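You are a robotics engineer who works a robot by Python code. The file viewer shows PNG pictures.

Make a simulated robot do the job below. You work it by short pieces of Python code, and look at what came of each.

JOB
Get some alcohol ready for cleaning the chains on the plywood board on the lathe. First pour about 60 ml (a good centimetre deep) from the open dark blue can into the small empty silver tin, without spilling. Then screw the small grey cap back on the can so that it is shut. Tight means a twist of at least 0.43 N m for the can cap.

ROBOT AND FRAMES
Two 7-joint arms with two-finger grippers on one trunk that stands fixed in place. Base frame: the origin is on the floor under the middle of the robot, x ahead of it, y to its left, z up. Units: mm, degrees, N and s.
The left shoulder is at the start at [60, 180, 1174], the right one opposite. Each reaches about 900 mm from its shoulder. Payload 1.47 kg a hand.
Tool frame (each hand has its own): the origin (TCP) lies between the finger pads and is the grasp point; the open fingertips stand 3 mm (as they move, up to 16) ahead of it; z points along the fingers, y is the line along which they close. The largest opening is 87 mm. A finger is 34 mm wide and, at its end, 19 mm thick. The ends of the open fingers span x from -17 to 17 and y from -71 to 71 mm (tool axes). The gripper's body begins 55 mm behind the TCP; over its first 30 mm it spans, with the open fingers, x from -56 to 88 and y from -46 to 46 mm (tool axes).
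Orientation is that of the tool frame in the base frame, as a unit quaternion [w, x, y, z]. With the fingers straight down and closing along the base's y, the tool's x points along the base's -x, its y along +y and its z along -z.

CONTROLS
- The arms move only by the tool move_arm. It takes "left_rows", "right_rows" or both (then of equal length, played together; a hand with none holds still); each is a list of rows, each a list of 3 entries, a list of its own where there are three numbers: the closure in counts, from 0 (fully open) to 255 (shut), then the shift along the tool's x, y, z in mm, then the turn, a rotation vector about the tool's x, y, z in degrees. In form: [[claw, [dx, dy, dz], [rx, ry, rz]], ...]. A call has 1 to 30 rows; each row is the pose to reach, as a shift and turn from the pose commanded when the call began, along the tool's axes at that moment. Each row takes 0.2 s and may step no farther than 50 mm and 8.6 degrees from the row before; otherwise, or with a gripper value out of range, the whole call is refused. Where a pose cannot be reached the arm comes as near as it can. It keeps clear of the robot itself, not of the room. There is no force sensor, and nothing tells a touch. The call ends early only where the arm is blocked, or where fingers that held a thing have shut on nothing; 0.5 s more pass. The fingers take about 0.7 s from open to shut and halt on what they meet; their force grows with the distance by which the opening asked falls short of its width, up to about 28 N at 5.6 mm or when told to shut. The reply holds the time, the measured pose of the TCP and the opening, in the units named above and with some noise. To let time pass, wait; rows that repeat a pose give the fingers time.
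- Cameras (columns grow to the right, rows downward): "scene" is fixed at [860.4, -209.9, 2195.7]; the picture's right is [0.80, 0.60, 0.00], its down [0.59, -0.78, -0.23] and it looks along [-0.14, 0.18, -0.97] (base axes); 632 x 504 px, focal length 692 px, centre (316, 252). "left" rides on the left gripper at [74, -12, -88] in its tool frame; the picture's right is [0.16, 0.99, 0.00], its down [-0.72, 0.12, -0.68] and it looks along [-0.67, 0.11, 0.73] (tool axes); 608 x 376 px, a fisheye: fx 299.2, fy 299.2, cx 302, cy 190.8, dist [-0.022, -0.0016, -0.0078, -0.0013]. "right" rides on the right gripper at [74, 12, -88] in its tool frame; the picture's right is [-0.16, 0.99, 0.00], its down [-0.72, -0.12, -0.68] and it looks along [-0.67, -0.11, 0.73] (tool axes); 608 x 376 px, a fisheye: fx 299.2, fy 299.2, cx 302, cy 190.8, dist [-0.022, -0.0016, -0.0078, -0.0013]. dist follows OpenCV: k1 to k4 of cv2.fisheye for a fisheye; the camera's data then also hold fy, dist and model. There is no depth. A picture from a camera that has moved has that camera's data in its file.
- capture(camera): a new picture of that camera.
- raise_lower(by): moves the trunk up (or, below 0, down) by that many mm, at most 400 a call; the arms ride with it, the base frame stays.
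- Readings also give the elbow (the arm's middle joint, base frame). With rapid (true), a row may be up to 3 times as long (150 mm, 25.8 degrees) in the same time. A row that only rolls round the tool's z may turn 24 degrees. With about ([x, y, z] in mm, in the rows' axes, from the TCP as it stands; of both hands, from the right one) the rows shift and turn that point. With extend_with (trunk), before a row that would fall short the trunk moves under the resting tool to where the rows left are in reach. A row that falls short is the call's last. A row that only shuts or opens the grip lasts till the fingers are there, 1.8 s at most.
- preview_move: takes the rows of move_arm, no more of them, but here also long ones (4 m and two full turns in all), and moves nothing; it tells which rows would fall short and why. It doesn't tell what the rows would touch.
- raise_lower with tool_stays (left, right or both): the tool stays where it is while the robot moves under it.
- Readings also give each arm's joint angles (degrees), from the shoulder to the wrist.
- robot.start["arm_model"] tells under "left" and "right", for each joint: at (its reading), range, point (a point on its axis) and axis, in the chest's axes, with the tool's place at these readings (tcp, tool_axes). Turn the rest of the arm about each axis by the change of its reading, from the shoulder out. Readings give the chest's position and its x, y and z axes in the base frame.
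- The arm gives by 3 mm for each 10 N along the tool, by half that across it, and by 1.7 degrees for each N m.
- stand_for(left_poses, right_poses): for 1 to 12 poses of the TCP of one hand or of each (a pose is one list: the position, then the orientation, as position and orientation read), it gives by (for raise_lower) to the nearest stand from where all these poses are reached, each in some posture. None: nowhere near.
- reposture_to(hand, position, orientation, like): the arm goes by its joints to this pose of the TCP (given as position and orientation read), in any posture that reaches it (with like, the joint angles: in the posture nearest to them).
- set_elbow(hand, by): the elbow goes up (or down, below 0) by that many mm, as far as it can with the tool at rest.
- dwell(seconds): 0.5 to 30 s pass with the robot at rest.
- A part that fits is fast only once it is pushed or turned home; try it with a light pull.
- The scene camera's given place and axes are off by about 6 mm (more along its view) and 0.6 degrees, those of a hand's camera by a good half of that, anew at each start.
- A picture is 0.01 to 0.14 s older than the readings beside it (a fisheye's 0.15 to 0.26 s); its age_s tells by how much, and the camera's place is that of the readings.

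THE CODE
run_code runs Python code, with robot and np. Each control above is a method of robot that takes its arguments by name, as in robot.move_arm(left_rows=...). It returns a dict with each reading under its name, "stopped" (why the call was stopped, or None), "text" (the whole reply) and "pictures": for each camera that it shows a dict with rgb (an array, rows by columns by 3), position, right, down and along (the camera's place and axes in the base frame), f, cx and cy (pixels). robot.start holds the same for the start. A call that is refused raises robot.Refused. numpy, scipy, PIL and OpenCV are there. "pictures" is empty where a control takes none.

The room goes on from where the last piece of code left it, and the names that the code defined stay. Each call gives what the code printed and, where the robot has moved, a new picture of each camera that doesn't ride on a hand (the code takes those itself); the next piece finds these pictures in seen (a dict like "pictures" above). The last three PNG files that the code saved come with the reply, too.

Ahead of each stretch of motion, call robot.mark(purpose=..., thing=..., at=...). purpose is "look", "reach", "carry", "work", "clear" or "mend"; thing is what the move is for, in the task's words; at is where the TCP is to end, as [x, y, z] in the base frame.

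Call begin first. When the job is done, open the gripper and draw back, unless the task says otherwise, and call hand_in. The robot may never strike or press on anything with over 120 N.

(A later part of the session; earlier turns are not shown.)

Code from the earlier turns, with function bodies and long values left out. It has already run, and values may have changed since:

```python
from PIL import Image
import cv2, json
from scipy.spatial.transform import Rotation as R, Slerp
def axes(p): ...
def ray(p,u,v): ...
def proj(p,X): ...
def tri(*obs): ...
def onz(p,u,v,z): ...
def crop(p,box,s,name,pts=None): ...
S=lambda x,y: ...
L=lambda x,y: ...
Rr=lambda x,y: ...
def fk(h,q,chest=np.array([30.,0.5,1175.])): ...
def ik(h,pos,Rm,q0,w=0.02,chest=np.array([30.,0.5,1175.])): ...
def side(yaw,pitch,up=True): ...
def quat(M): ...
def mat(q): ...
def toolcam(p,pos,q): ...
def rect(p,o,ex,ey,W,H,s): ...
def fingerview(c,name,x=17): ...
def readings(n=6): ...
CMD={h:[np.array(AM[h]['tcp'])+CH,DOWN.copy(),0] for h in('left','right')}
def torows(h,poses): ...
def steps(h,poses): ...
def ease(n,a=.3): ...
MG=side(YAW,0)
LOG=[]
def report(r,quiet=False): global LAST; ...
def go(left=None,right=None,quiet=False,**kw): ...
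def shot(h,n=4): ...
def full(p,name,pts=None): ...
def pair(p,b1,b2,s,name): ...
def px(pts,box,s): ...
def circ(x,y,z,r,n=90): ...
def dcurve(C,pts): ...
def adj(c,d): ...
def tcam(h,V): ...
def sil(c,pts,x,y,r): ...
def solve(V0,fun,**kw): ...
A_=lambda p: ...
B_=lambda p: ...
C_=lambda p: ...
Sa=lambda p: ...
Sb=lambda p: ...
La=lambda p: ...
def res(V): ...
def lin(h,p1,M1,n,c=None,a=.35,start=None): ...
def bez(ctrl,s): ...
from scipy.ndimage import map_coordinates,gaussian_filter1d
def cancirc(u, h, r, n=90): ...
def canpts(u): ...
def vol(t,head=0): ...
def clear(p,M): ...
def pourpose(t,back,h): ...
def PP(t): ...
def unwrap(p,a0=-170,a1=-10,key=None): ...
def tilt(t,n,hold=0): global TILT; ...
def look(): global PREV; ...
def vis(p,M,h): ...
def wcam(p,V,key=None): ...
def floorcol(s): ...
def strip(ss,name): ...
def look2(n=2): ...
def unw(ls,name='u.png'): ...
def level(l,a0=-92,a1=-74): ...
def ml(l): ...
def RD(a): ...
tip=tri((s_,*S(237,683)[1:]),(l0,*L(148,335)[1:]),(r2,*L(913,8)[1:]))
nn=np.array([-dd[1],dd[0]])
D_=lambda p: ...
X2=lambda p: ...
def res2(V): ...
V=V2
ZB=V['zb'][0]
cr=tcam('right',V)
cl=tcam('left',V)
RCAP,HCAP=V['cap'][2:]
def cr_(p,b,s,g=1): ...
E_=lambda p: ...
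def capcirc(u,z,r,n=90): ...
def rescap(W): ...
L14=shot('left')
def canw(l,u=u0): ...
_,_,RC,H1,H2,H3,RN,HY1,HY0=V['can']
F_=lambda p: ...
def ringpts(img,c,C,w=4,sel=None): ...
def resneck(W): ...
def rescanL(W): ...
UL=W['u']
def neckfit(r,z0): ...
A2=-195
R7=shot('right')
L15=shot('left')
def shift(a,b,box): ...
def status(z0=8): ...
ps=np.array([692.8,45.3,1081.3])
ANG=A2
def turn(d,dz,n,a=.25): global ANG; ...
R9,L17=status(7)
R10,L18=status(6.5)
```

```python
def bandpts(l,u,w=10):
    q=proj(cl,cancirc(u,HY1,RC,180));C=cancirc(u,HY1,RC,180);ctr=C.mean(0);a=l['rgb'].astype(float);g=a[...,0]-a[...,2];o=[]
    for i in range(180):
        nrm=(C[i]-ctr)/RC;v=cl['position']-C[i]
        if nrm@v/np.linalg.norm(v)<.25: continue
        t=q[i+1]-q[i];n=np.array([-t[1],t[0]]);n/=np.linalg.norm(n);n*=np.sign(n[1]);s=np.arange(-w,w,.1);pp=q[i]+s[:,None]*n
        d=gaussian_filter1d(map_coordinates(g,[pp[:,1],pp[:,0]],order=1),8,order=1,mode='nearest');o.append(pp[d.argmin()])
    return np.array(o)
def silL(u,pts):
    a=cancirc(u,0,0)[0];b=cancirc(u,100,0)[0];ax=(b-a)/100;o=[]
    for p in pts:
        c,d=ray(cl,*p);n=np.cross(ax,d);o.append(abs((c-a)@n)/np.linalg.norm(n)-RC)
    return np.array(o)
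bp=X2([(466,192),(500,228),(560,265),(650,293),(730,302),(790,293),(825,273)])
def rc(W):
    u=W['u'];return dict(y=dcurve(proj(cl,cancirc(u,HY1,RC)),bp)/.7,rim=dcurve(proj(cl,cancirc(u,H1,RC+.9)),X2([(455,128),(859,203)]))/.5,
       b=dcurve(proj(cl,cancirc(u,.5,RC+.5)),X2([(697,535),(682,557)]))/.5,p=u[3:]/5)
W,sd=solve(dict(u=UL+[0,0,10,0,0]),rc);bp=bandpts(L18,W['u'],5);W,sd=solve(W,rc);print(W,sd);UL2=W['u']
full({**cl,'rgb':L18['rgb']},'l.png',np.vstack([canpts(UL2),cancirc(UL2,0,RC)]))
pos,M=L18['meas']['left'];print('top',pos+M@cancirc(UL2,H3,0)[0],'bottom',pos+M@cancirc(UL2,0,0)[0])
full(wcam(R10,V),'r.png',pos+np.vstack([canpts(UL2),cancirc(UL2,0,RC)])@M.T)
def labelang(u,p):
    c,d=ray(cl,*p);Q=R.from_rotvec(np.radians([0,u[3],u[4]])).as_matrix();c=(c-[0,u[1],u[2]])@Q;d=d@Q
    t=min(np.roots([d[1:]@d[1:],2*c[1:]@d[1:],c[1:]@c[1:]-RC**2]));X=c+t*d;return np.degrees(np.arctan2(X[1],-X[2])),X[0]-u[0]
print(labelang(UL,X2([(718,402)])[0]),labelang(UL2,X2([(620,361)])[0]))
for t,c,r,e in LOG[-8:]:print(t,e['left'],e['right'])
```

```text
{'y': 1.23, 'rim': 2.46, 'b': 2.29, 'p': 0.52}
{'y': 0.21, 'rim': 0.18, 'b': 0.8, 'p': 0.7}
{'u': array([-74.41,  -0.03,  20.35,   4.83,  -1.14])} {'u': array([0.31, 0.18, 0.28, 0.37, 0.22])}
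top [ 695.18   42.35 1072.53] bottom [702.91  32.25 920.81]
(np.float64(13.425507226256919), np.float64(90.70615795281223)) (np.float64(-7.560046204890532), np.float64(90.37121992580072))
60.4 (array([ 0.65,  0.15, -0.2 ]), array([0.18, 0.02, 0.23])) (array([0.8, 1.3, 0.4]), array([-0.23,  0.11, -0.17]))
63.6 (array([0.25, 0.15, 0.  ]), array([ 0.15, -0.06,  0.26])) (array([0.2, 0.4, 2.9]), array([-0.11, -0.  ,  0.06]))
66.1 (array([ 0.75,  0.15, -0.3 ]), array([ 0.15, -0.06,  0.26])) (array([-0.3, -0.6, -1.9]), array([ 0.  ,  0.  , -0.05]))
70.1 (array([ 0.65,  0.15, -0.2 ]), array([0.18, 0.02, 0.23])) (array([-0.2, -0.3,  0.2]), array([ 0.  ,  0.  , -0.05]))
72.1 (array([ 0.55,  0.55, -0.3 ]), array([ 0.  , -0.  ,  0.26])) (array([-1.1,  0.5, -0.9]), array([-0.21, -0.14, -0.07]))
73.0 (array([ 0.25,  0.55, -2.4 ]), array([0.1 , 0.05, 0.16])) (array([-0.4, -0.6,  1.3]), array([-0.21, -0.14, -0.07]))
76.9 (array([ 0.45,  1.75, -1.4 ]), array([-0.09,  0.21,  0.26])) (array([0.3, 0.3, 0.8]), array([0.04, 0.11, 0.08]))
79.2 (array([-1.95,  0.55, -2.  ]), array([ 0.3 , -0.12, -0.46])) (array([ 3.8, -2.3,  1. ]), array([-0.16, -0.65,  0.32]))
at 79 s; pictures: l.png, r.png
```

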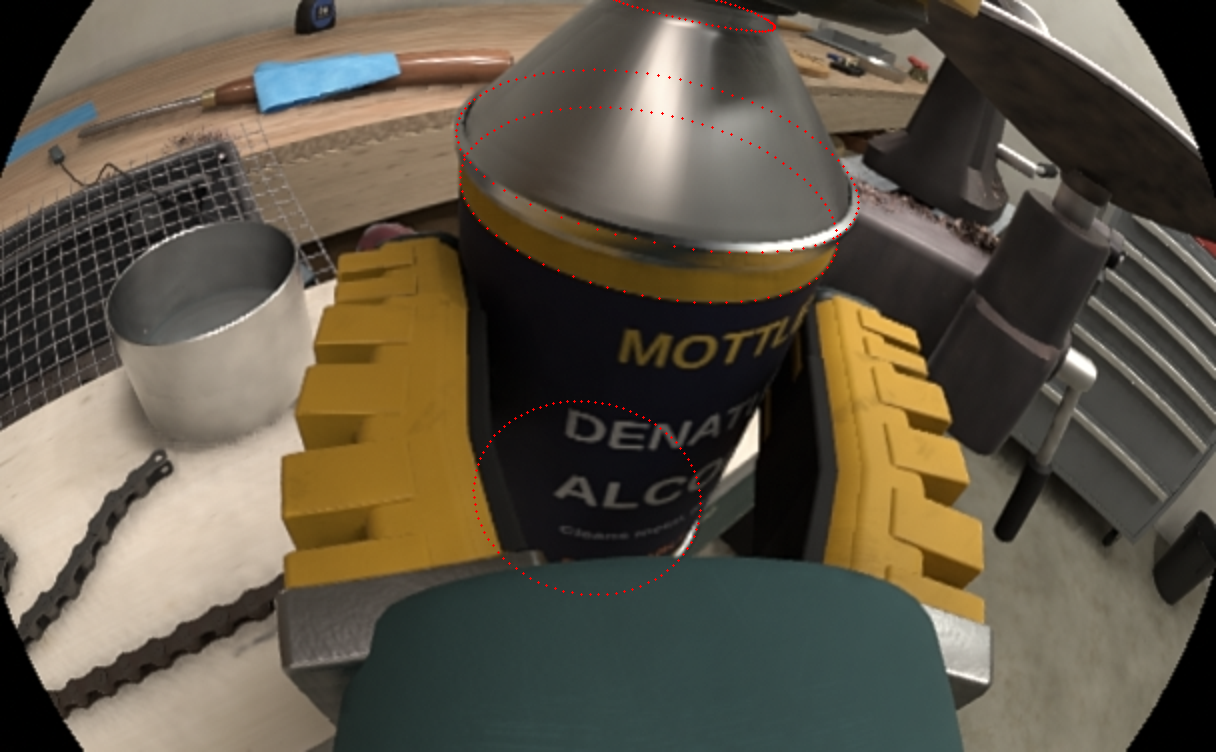

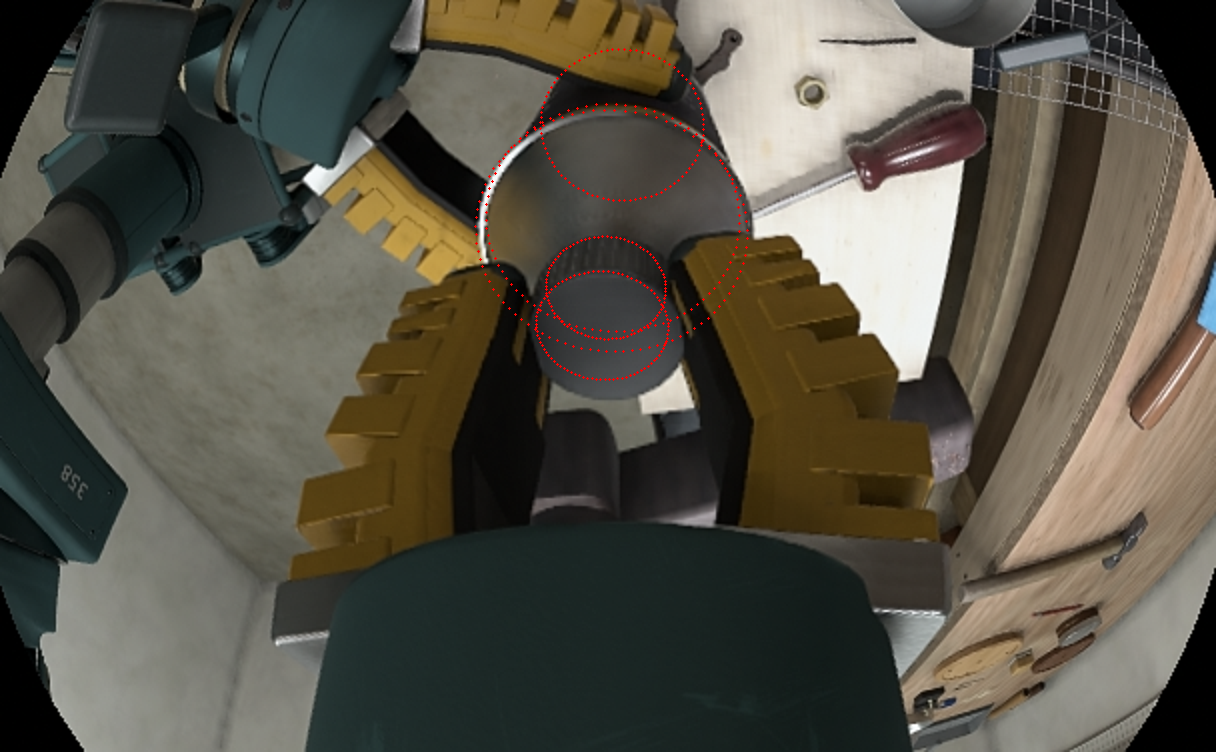

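```python
S15=shot('scene');s_=wcam(S15,V);a_=onz(s_,314.5,289,908);b_=onz(s_,365,302,911);print(a_,b_)
SPOT=np.array([731.,-83,0]);d_=(b_-a_)[:2];d_/=np.linalg.norm(d_);print('to screwdriver',abs(d_[0]*(SPOT-a_)[1]-d_[1]*(SPOT-a_)[0]),'to rest',(SPOT-tip[0])[:2]@nn)
pr0=CMD['right'][0];pl0=CMD['left'][0]
pr1=SPOT+[0,0,1059];pl1=SPOT+[0,0,974.5]-17*MG[:,2]+[-.8,-.3,0]
PR=[];PL=[]
for s in ease(18,.4):
    PR.append((bez([pr0,pr0+[10,-35,10],pr1+[0,0,40],pr1+[0,0,22],pr1],s),RD(ANG),255))
    PL.append((bez([pl0,pl0+[7,-32,9],pl1+[0,0,40],pl1+[0,0,22],pl1],s),MG,255))
print(np.array([np.r_[p[0],p[0][2]-159.5,p[0]-q[0]] for p,q in zip(PR,PL)]))
pv=robot.preview_move(left_rows=torows('left',PL),right_rows=torows('right',PR));print(pv['text'])
```

```text
[720.2  -39.67 908.  ] [810.97  -3.09 911.  ]
to screwdriver 44.23067222317045 to rest 65.12699291437188
[[ 693.06   44.39 1079.86  920.36    6.82   -5.13   82.63]
 [ 693.9    41.48 1080.62  921.12    7.06   -5.36   82.7 ]
 [ 695.44   36.15 1081.88  922.38    7.45   -5.75   82.83]
 [ 697.87   27.84 1083.56  924.06    8.     -6.28   83.  ]
 [ 701.33   16.13 1085.52  926.02    8.71   -6.94   83.22]
 [ 705.82    0.99 1087.48  927.98    9.55   -7.7    83.46]
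 [ 711.16  -16.95 1088.99  929.49   10.47   -8.52   83.72]
 [ 716.73  -35.55 1089.43  929.93   11.36   -9.31   83.96]
 [ 721.56  -51.66 1088.44  928.94   12.09   -9.94   84.16]
 [ 725.43  -64.5  1085.92  926.42   12.66  -10.42   84.3 ]
 [ 728.21  -73.75 1081.9   922.4    13.05  -10.76   84.4 ]
 [ 729.82  -79.08 1077.06  917.56   13.27  -10.94   84.46]
 [ 730.58  -81.62 1072.16  912.66   13.38  -11.03   84.49]
 [ 730.89  -82.62 1067.7   908.2    13.42  -11.06   84.5 ]
 [ 730.98  -82.93 1063.99  904.49   13.43  -11.07   84.5 ]
 [ 731.    -82.99 1061.24  901.74   13.43  -11.08   84.5 ]
 [ 731.    -83.   1059.56  900.06   13.43  -11.08   84.5 ]
 [ 731.    -83.   1059.    899.5    13.43  -11.08   84.5 ]]
every row is in reach
at 79 s; pictures: scene
```

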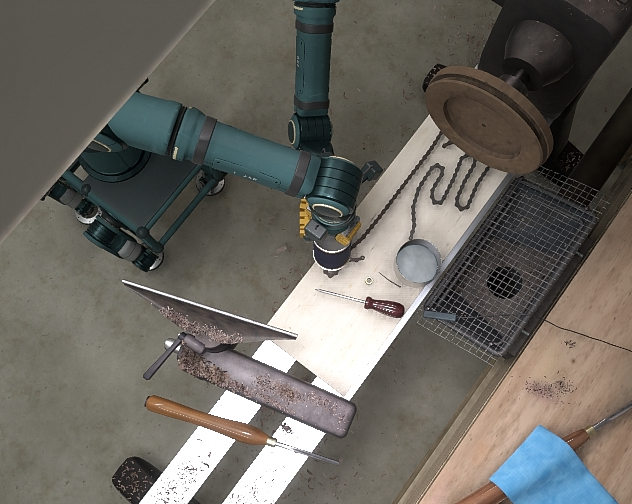

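```python
robot.mark(purpose='mend',thing='dark blue can, stood on the board to brace it for tightening',at=pr1.tolist())
go(left=PL,right=PR)
R11=shot('right');L19=shot('left');full(R11,'r.png');full({**cl,'rgb':L19['rgb']},'l.png',np.vstack([canpts(UL2),cancirc(UL2,0,RC)]))
```

```text
left [717.4, -71.8, 977.1] err [-0.17  0.12  2.6 ] [ 0.05 -0.1  -0.2 ] w 49.0 q [17.7, 79.9, 33.2, 85.3, 128.0, 41.2, -23.6] elb [413.8, 277.7, 1176.4]
right [730.7, -82.8, 1060.2] err [-0.3  0.2  1.2] [ 0.65 -0.16  0.16] w 22.8 q [-15.1, 67.5, -15.9, 41.1, -4.8, 75.0, 99.7] elb [404.3, -138.7, 1303.3]
t 83.1 stopped None chest [30.0, 0.4, 1174.9]
at 83 s; pictures: scene, r.png, l.png
```

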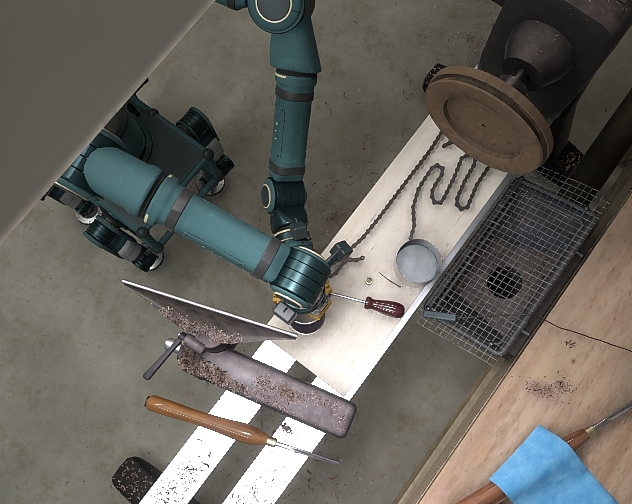

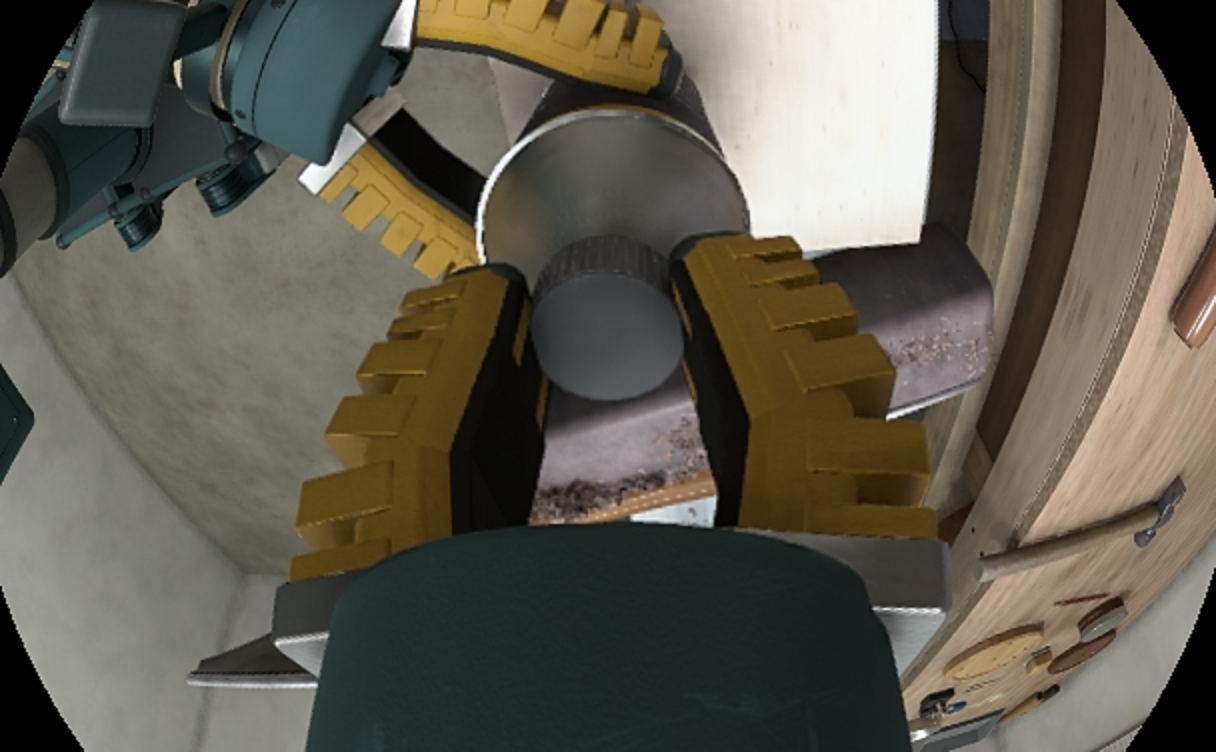

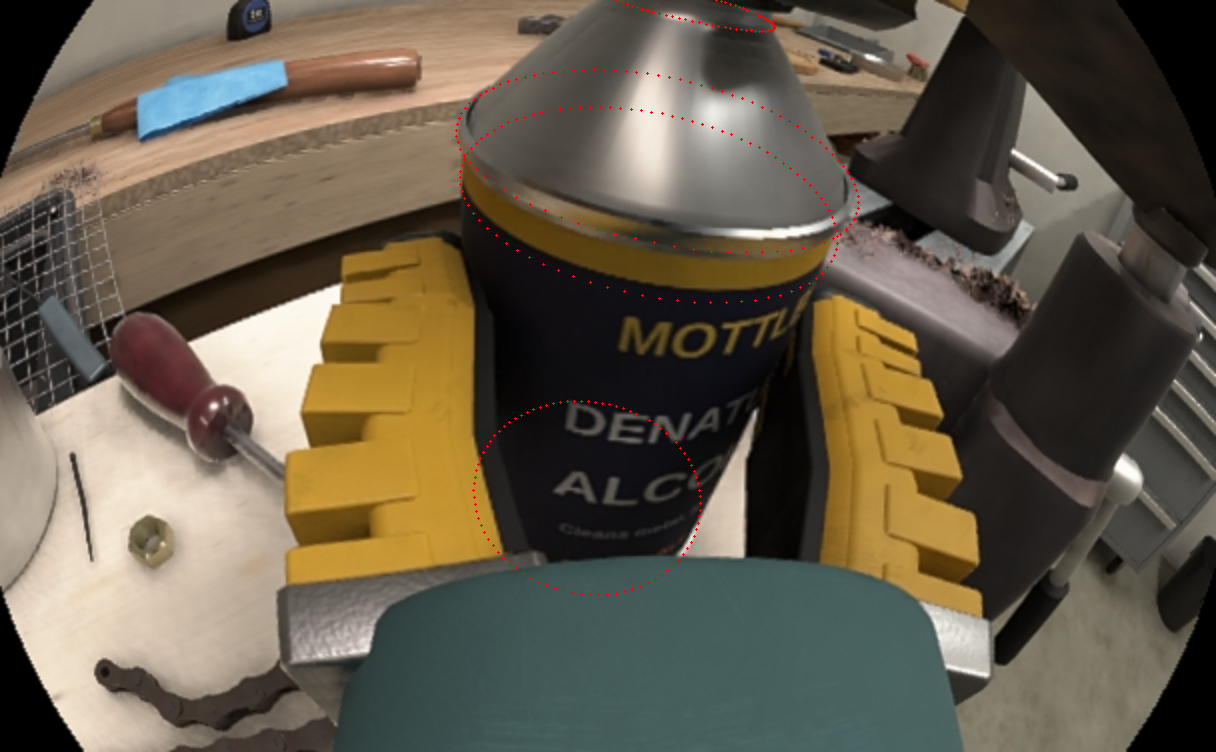

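```python
crop(L19,(220,20,440,285),4,'a.png')
def rc(W):
    u=W['u'];return dict(y=dcurve(proj(cl,cancirc(u,HY1,RC)),bp)/.5,rim=dcurve(proj(cl,cancirc(u,H1,RC+.9)),X2([(461,125),(851,195)]))/.5,
       s=silL(u,X2([(680,553),(707,510),(757,410)]))/.3,p=u[3:]/5)
bp=bandpts(L19,UL2+[0,0,3,-1,0],6);W,sd=solve(dict(u=UL2+[0,0,3,-1,0]),rc);print(W,sd);UL3=W['u']
pos,M=L19['meas']['left'];print('top',pos+M@cancirc(UL3,H3,0)[0],'bottom',pos+M@cancirc(UL3,0,0)[0],'lowest',(pos+cancirc(UL3,0,RC)@M.T)[:,2].min())
full(wcam(R11,V),'r.png',pos+np.vstack([canpts(UL3),cancirc(UL3,0,RC)])@M.T)
S16=shot('scene');crop(wcam(S16,V),(270,270,350,350),12,'c.png',pos+cancirc(UL3,0,RC+.5)@M.T)
```

```text
{'y': 0.22, 'rim': 0.98, 's': 1.93, 'p': 0.34}
{'u': array([-75.69,  -0.39,  22.01,   2.38,  -0.5 ])} {'u': array([0.34, 0.18, 0.26, 0.36, 0.17])}
top [ 731.92  -83.72 1053.61] bottom [735.99 -88.84 901.5 ] lowest 899.9997886721798
at 83 s; pictures: a.png, r.png, c.png
```

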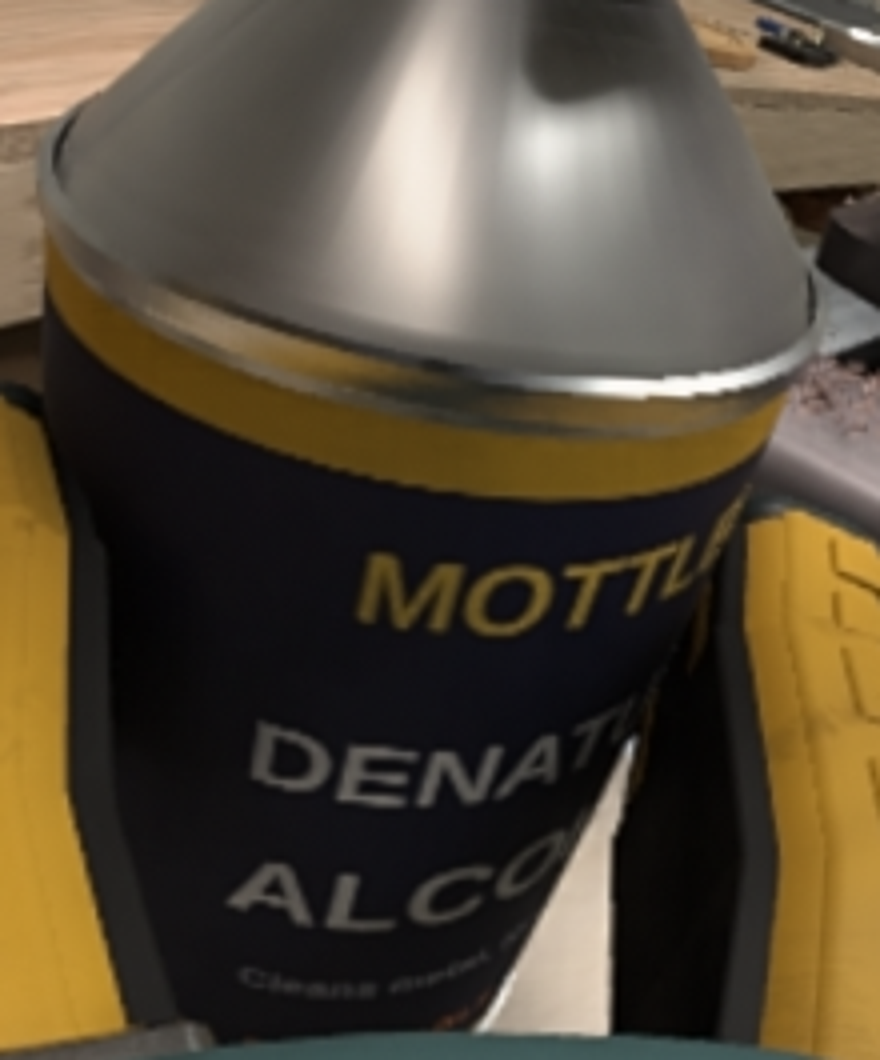

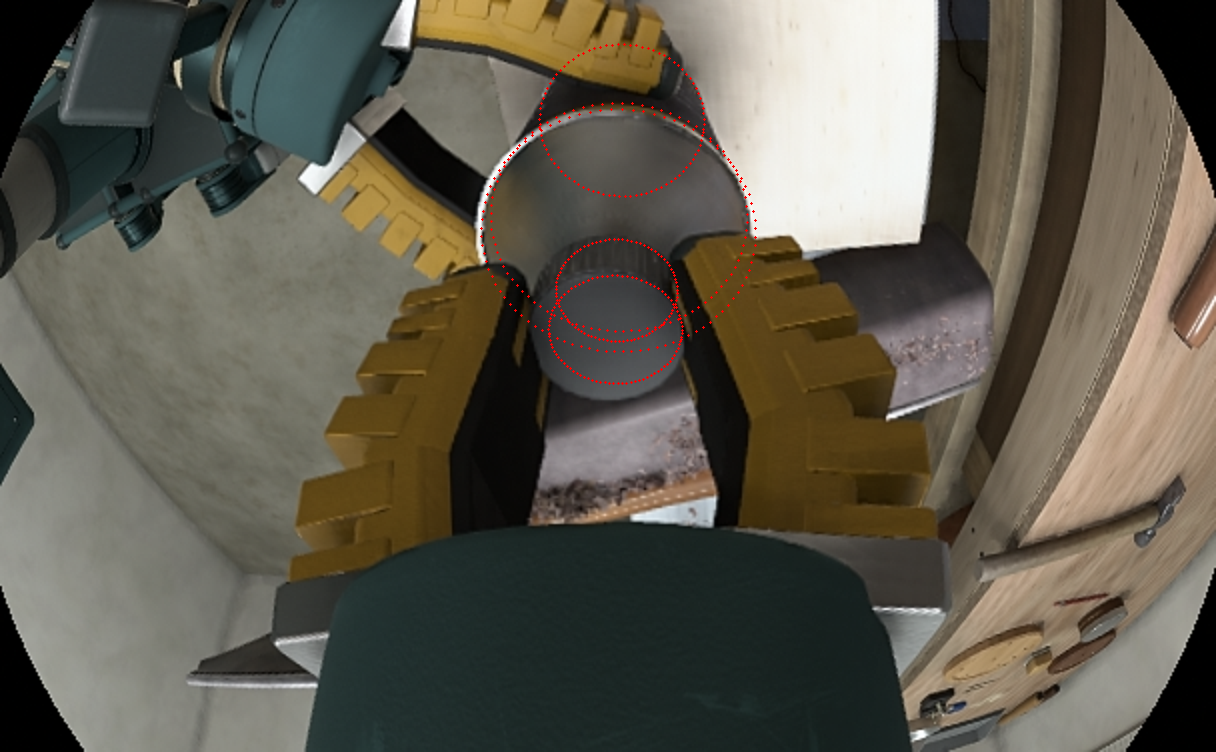

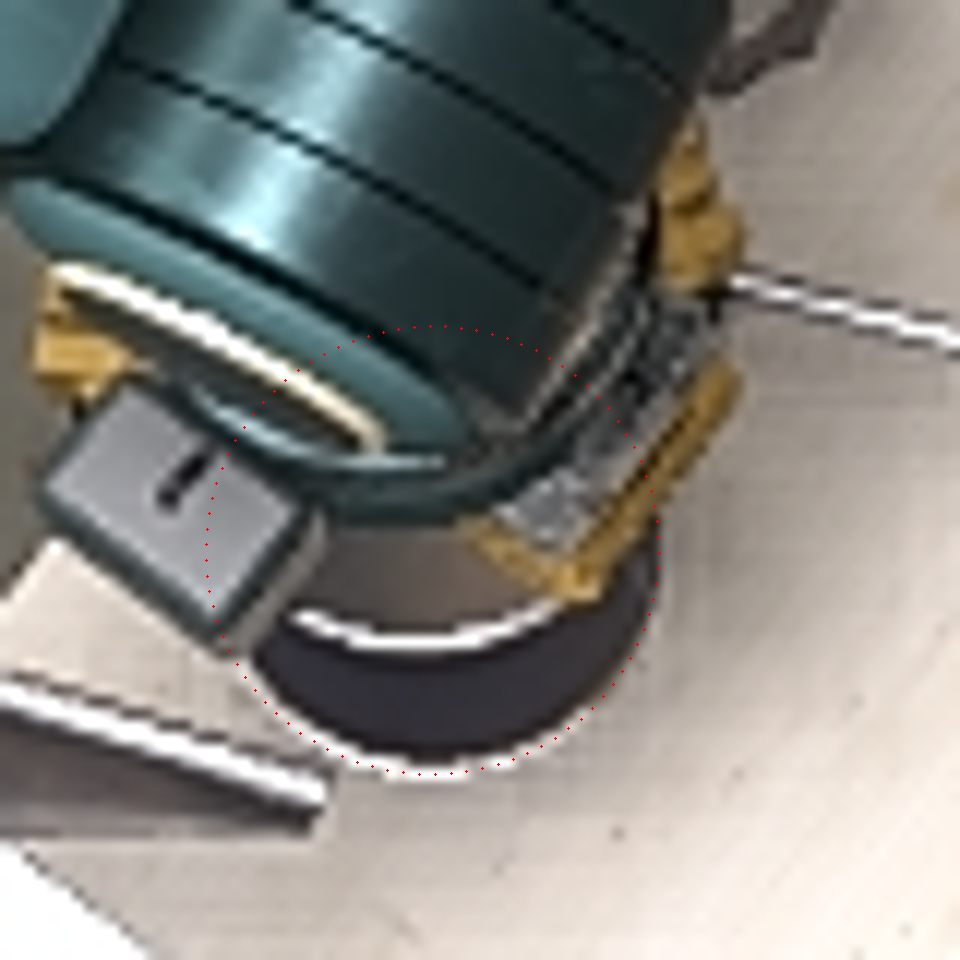

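```python
SPOT=np.array([736.,-88.7,0]);pr1=SPOT+[0,0,1057.8];pl1=SPOT+[0,0,976.5]-7*MG[:,2]
pl0=CMD['left'][0];pr0=CMD['right'][0]
PL=[(pl0+[0,0,1.5],MG,30)]*3;PL+=lin('left',pl1,MG,5,start=PL[-1])
PR=[(pr0,RD(ANG),255)]*3+lin('right',pr1,RD(ANG),5)
robot.mark(purpose='mend',thing='dark blue can, gripped deeper',at=pl1.tolist())
go(left=PL,right=PR)
R12=shot('right');L20=shot('left');ug=np.array([ZB-976.5,0,7,0,0]);full(R12,'r.png');full({**cl,'rgb':L20['rgb']},'l.png',np.vstack([canpts(ug),cancirc(ug,0,RC)]))
print(neckfit(R12,6.5))
```

```text
left [729.8, -83.6, 976.0] err [-1.    0.42 -0.5 ] [-0.15  0.06 -0.1 ] w 77.4 q [16.0, 81.5, 33.6, 81.2, 127.3, 39.5, -21.6] elb [420.6, 262.4, 1167.3]
right [735.9, -87.9, 1060.1] err [-0.1  0.8  2.3] [ 0.41 -0.08  0.16] w 23.1 q [-14.2, 68.8, -15.8, 38.2, -4.7, 76.5, 99.1] elb [404.4, -140.2, 1290.9]
t 85.2 stopped None chest [30.2, 0.3, 1174.9]
(array([0.55, 1.23, 1.83]), 27, 0.16)
at 85 s; pictures: scene, r.png, l.png
```

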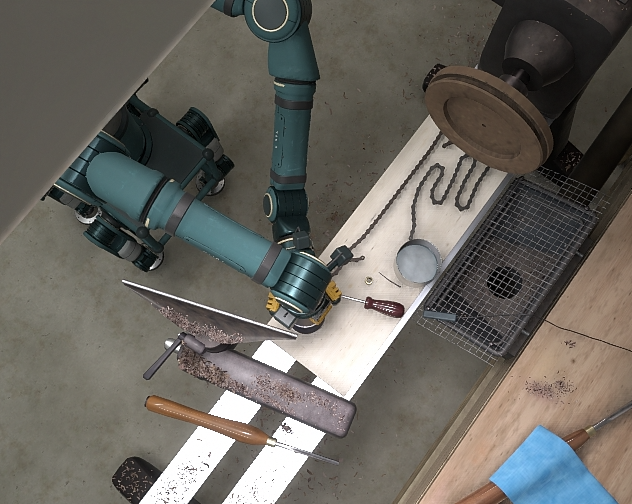

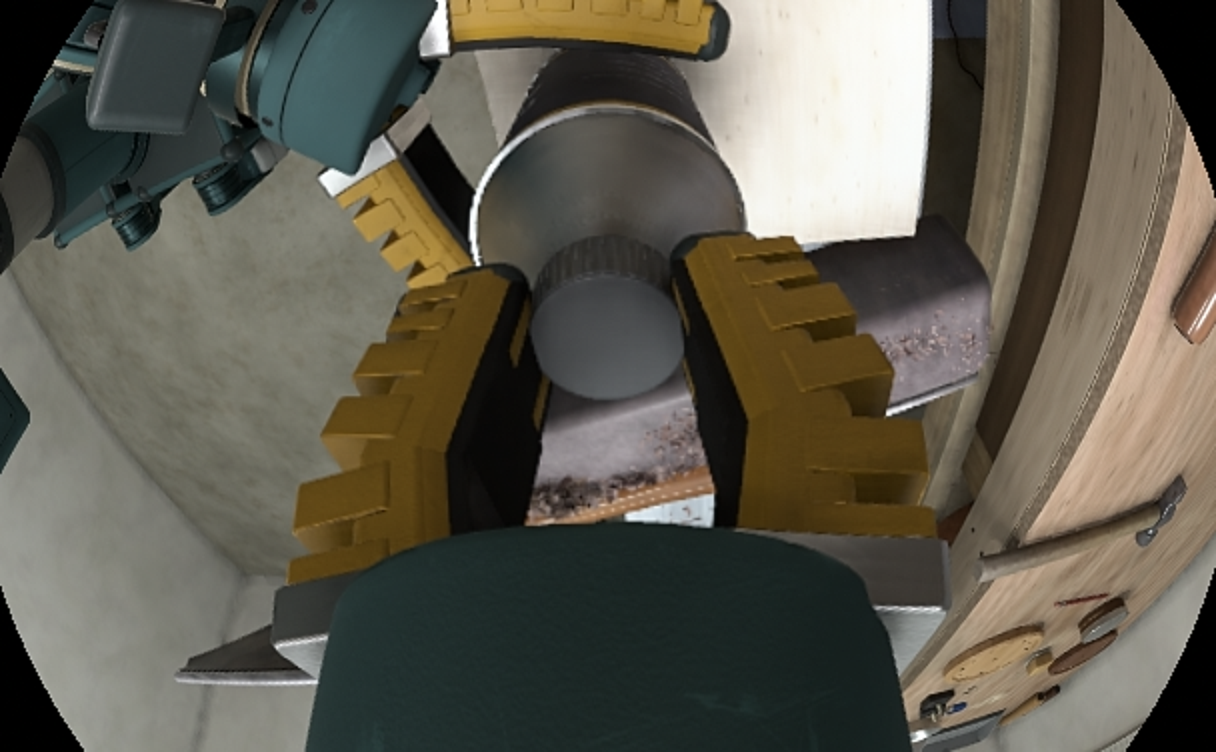

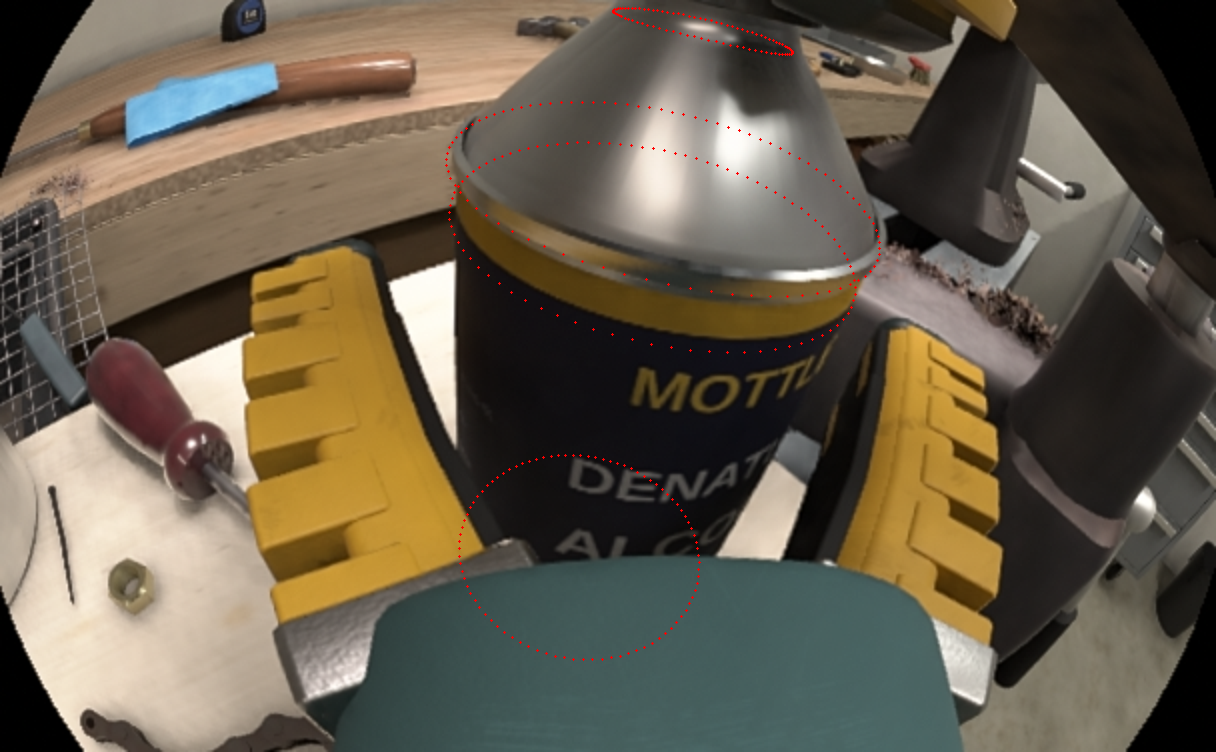

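```python
pl2=pl1+3*MG[:,2]+.4*MG[:,1];pr2=pr1+[0,0,-2.6]
PL=[(pl1+1.5*MG[:,2],MG,45),(pl2,MG,60),(pl2,MG,85),(pl2,MG,120),(pl2,MG,255),(pl2,MG,255),(pl2+[0,0,-.8],MG,255),(pl2+[0,0,-1.6],MG,255)]
PR=lin('right',pr2,RD(ANG),8)
go(left=PL,right=PR)
R13=shot('right');L21=shot('left');full(L21,'l.png');crop(R13,(230,90,400,240),7,'a.png')
```

```text
left [732.2, -85.5, 975.3] err [-0.56  0.82  0.4 ] [-0.06  0.29  0.23] w 62.9 q [15.5, 81.7, 33.5, 80.7, 128.3, 39.4, -22.3] elb [419.3, 263.0, 1167.3]
right [735.2, -89.1, 1059.6] err [-0.8 -0.4  4.4] [ 0.41 -0.24 -0.16] w 23.1 q [-14.1, 68.8, -15.9, 38.2, -4.7, 76.4, 99.3] elb [402.7, -142.5, 1293.1]
t 87.6 stopped None chest [29.8, 0.4, 1174.9]
at 88 s; pictures: scene, l.png, a.png
```

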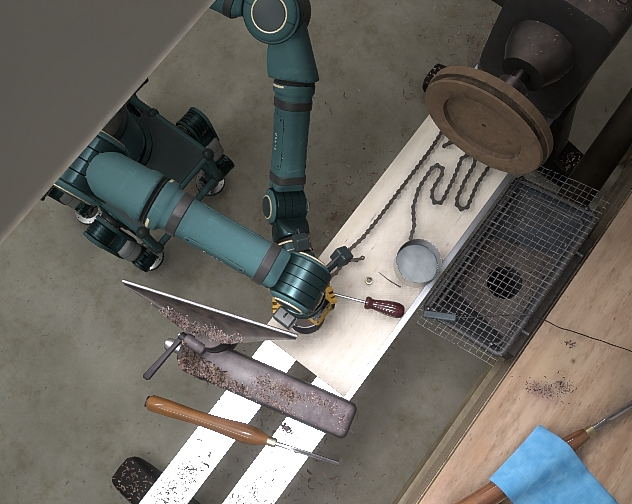

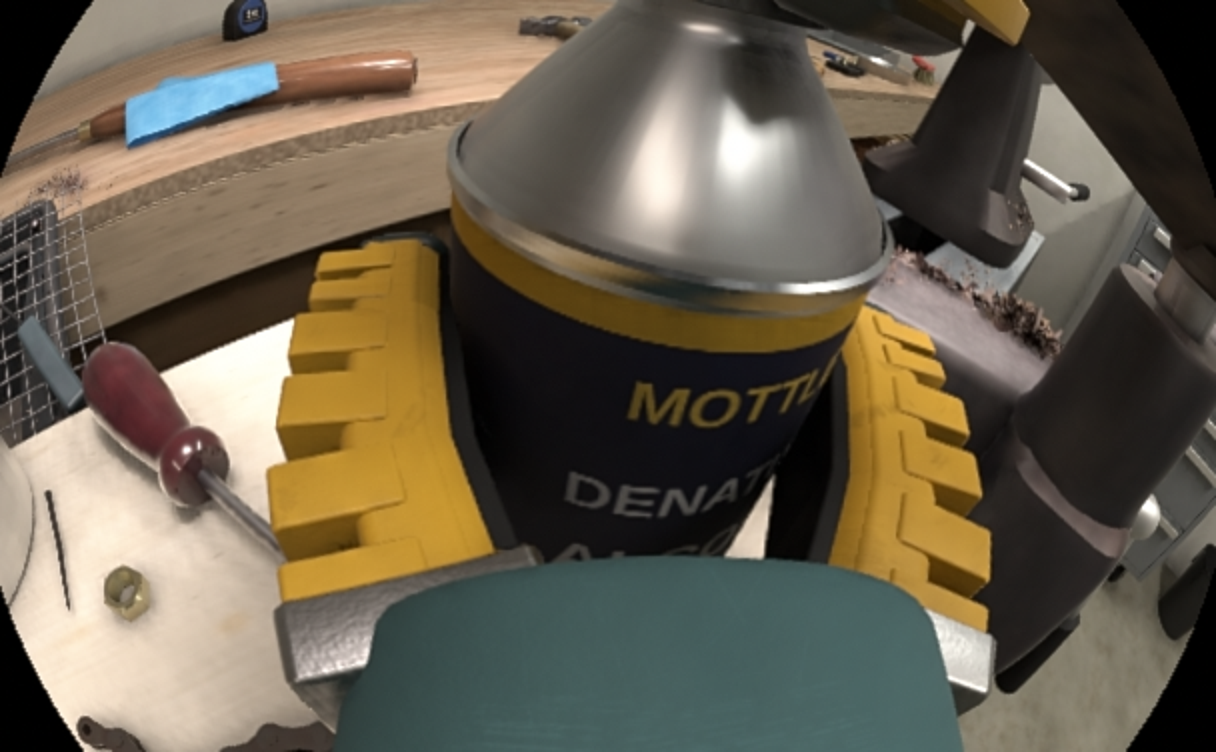

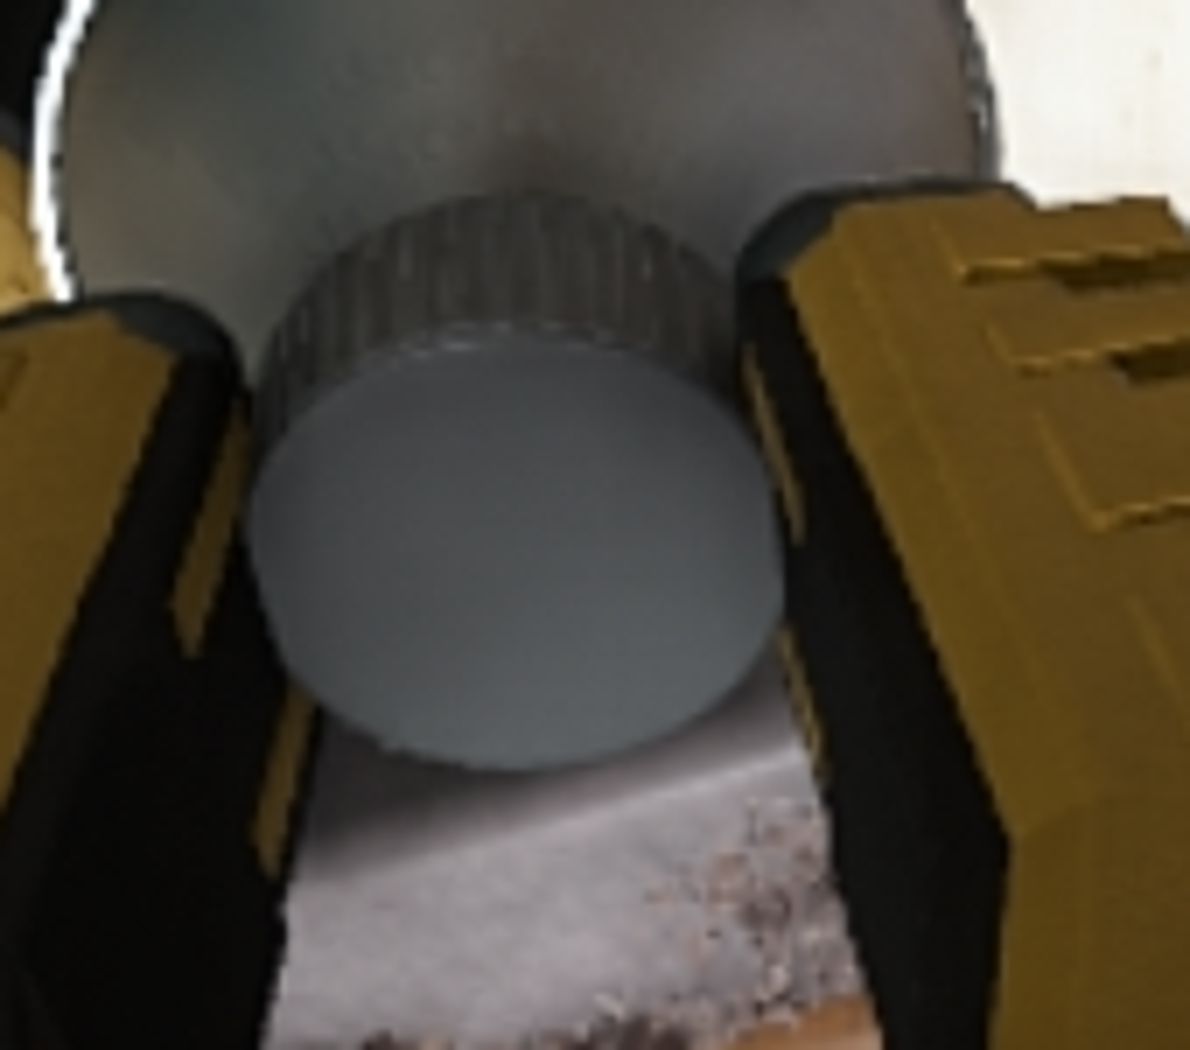

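```python
def ribs(r):
    an,z=np.meshgrid(np.radians(np.arange(-40,60,.1)),np.arange(16,6.5,-.1))
    X=np.c_[-.5+RCAP*np.cos(an.ravel()),RCAP*np.sin(an.ravel()),z.ravel()]
    m=proj(cr,X).reshape(*an.shape,2).astype(np.float32);a=cv2.remap(r['rgb'].astype(np.float32).mean(2),m[...,0],m[...,1],cv2.INTER_CUBIC)
    return a-gaussian_filter1d(a,70,axis=1)
def ribpic(rs): Image.fromarray(np.vstack([np.vstack([np.clip(128+ribs(r)*14,0,255),np.zeros((5,1000))]) for r in rs]).astype(np.uint8)).save('b.png')
RS=[R7,R9,R10,R13];LS=[L21]
def twist(d,n=3):
    turn(d,0,n,.4);r=shot('right');l=shot('left');RS.append(r);LS.append(l)
    print('give deg',LOG[-1][3]['right'][1][2],'=> N m',LOG[-1][3]['right'][1][2]/1.7,'label',shift(L21,l,(310,185,370,218)),'low label',shift(L21,l,(282,235,350,260)))
    ribpic(RS);full(l,'l.png');crop(r,(190,20,420,220),5,'a.png')
robot.mark(purpose='work',thing='tighten the small grey cap',at=CMD['right'][0].tolist())
twist(5)
```

```text
left [730.9, -85.1, 976.0] err [-1.86  1.22  1.1 ] [-0.08  0.03 -0.53] w 59.5 q [15.8, 81.8, 33.5, 80.6, 126.6, 39.2, -21.0] elb [414.9, 260.1, 1168.1]
right [735.4, -89.6, 1059.4] err [-0.6 -0.9  4.2] [ 0.08 -0.08  0.7 ] w 23.5 q [-14.3, 69.3, -16.7, 37.4, -4.2, 76.9, 103.2] elb [404.7, -138.2, 1291.0]
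t 88.7 stopped None chest [29.5, 0.5, 1174.9]
give deg 0.7038166068565295 => N m 0.414009768739135 label (array([-7.15, -6.35]), 0.95) low label (array([-5.55, -6.05]), 0.91)
at 89 s; pictures: scene, b.png, l.png, a.png
```

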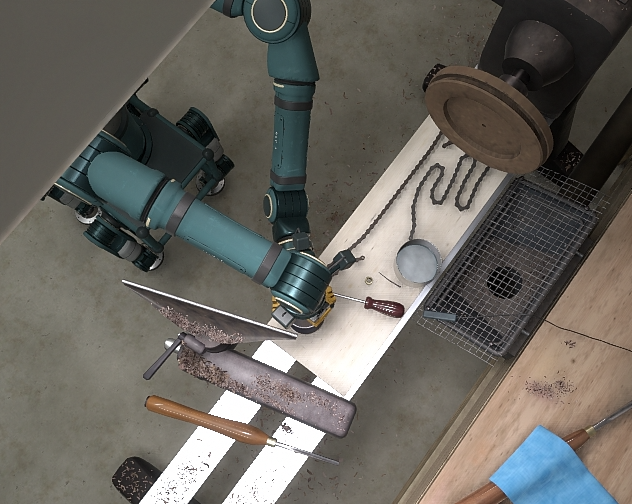

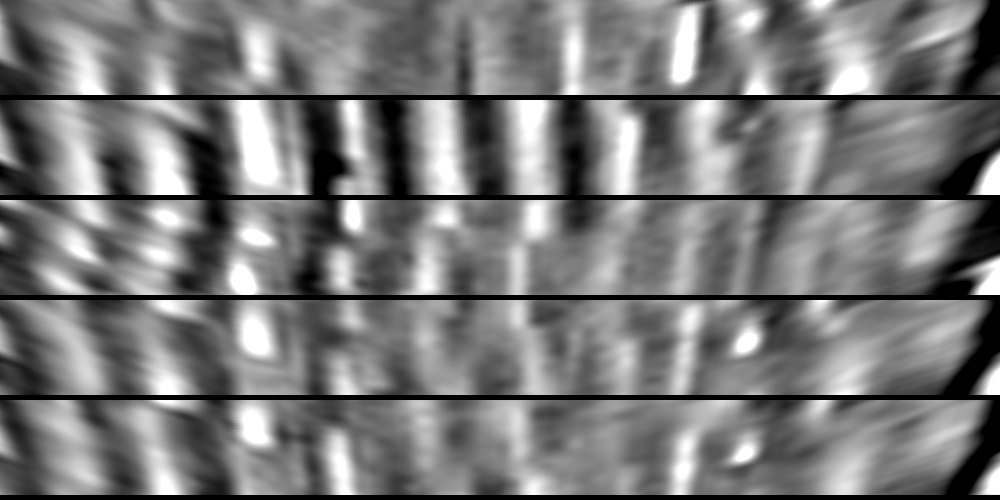

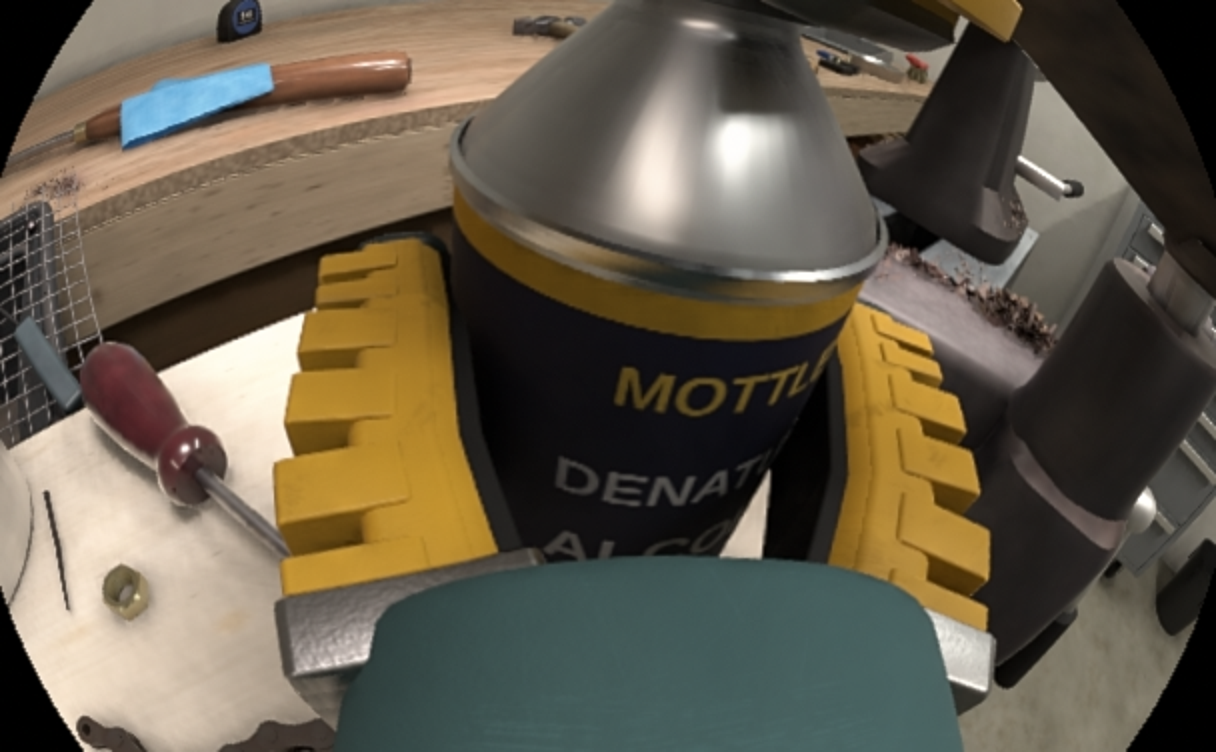

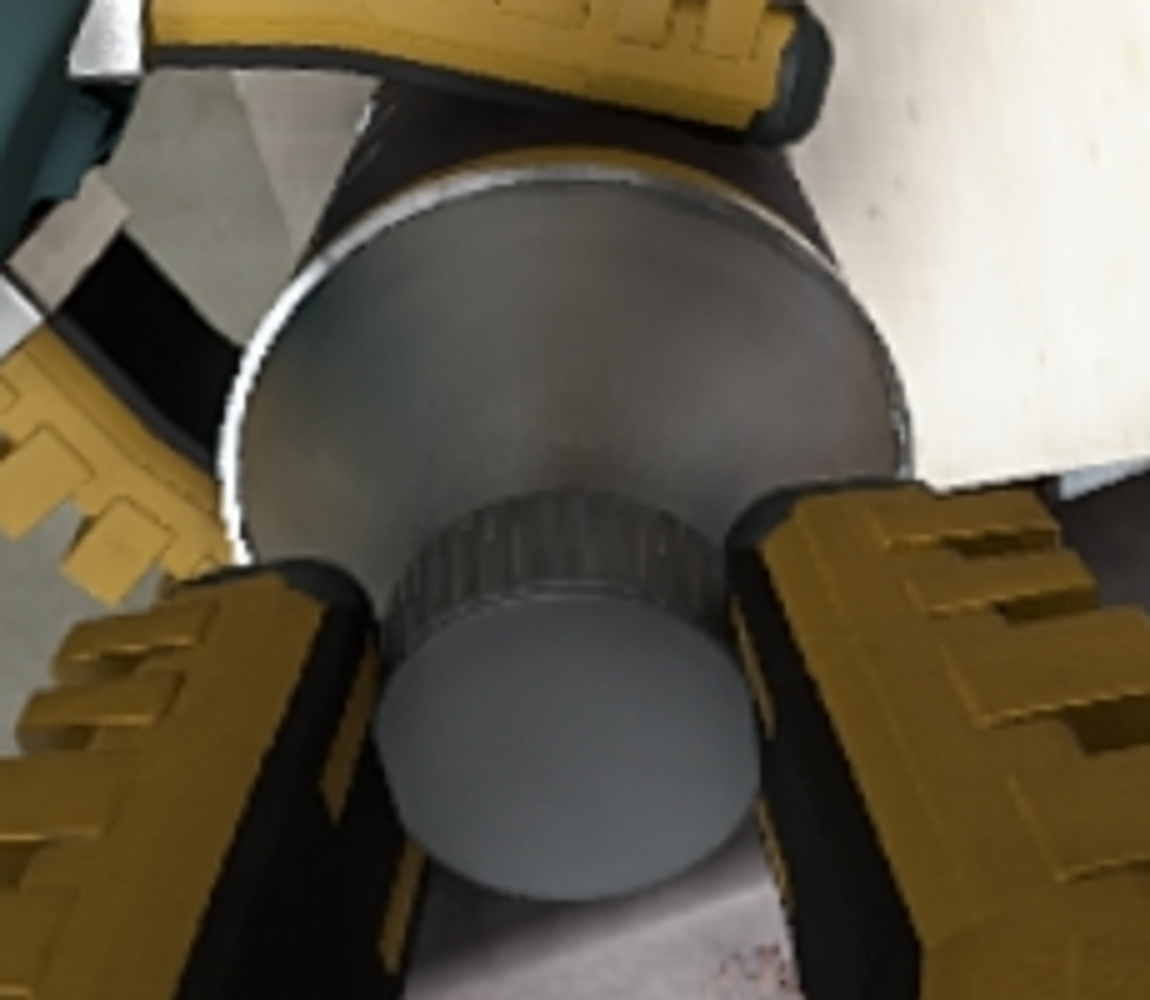

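```python
twist(6)
```

```text
left [731.3, -85.0, 975.8] err [-1.46  1.32  0.9 ] [-0.08  0.03 -0.9 ] w 58.6 q [16.0, 81.7, 33.6, 80.8, 125.7, 39.1, -20.5] elb [415.9, 262.0, 1166.1]
right [735.5, -91.2, 1058.3] err [-0.5 -2.5  3.1] [-0.37 -0.45  1.51] w 23.5 q [-14.7, 69.1, -17.7, 38.1, -3.7, 76.3, 108.2] elb [405.2, -137.6, 1292.4]
t 89.6 stopped None chest [29.5, 0.4, 1174.9]
give deg 1.5063574642162771 => N m 0.8860926260095748 label (array([-14.35, -12.55]), 0.88) low label (array([-11.15, -12.25]), 0.77)
at 90 s; pictures: scene, b.png, l.png, a.png
```

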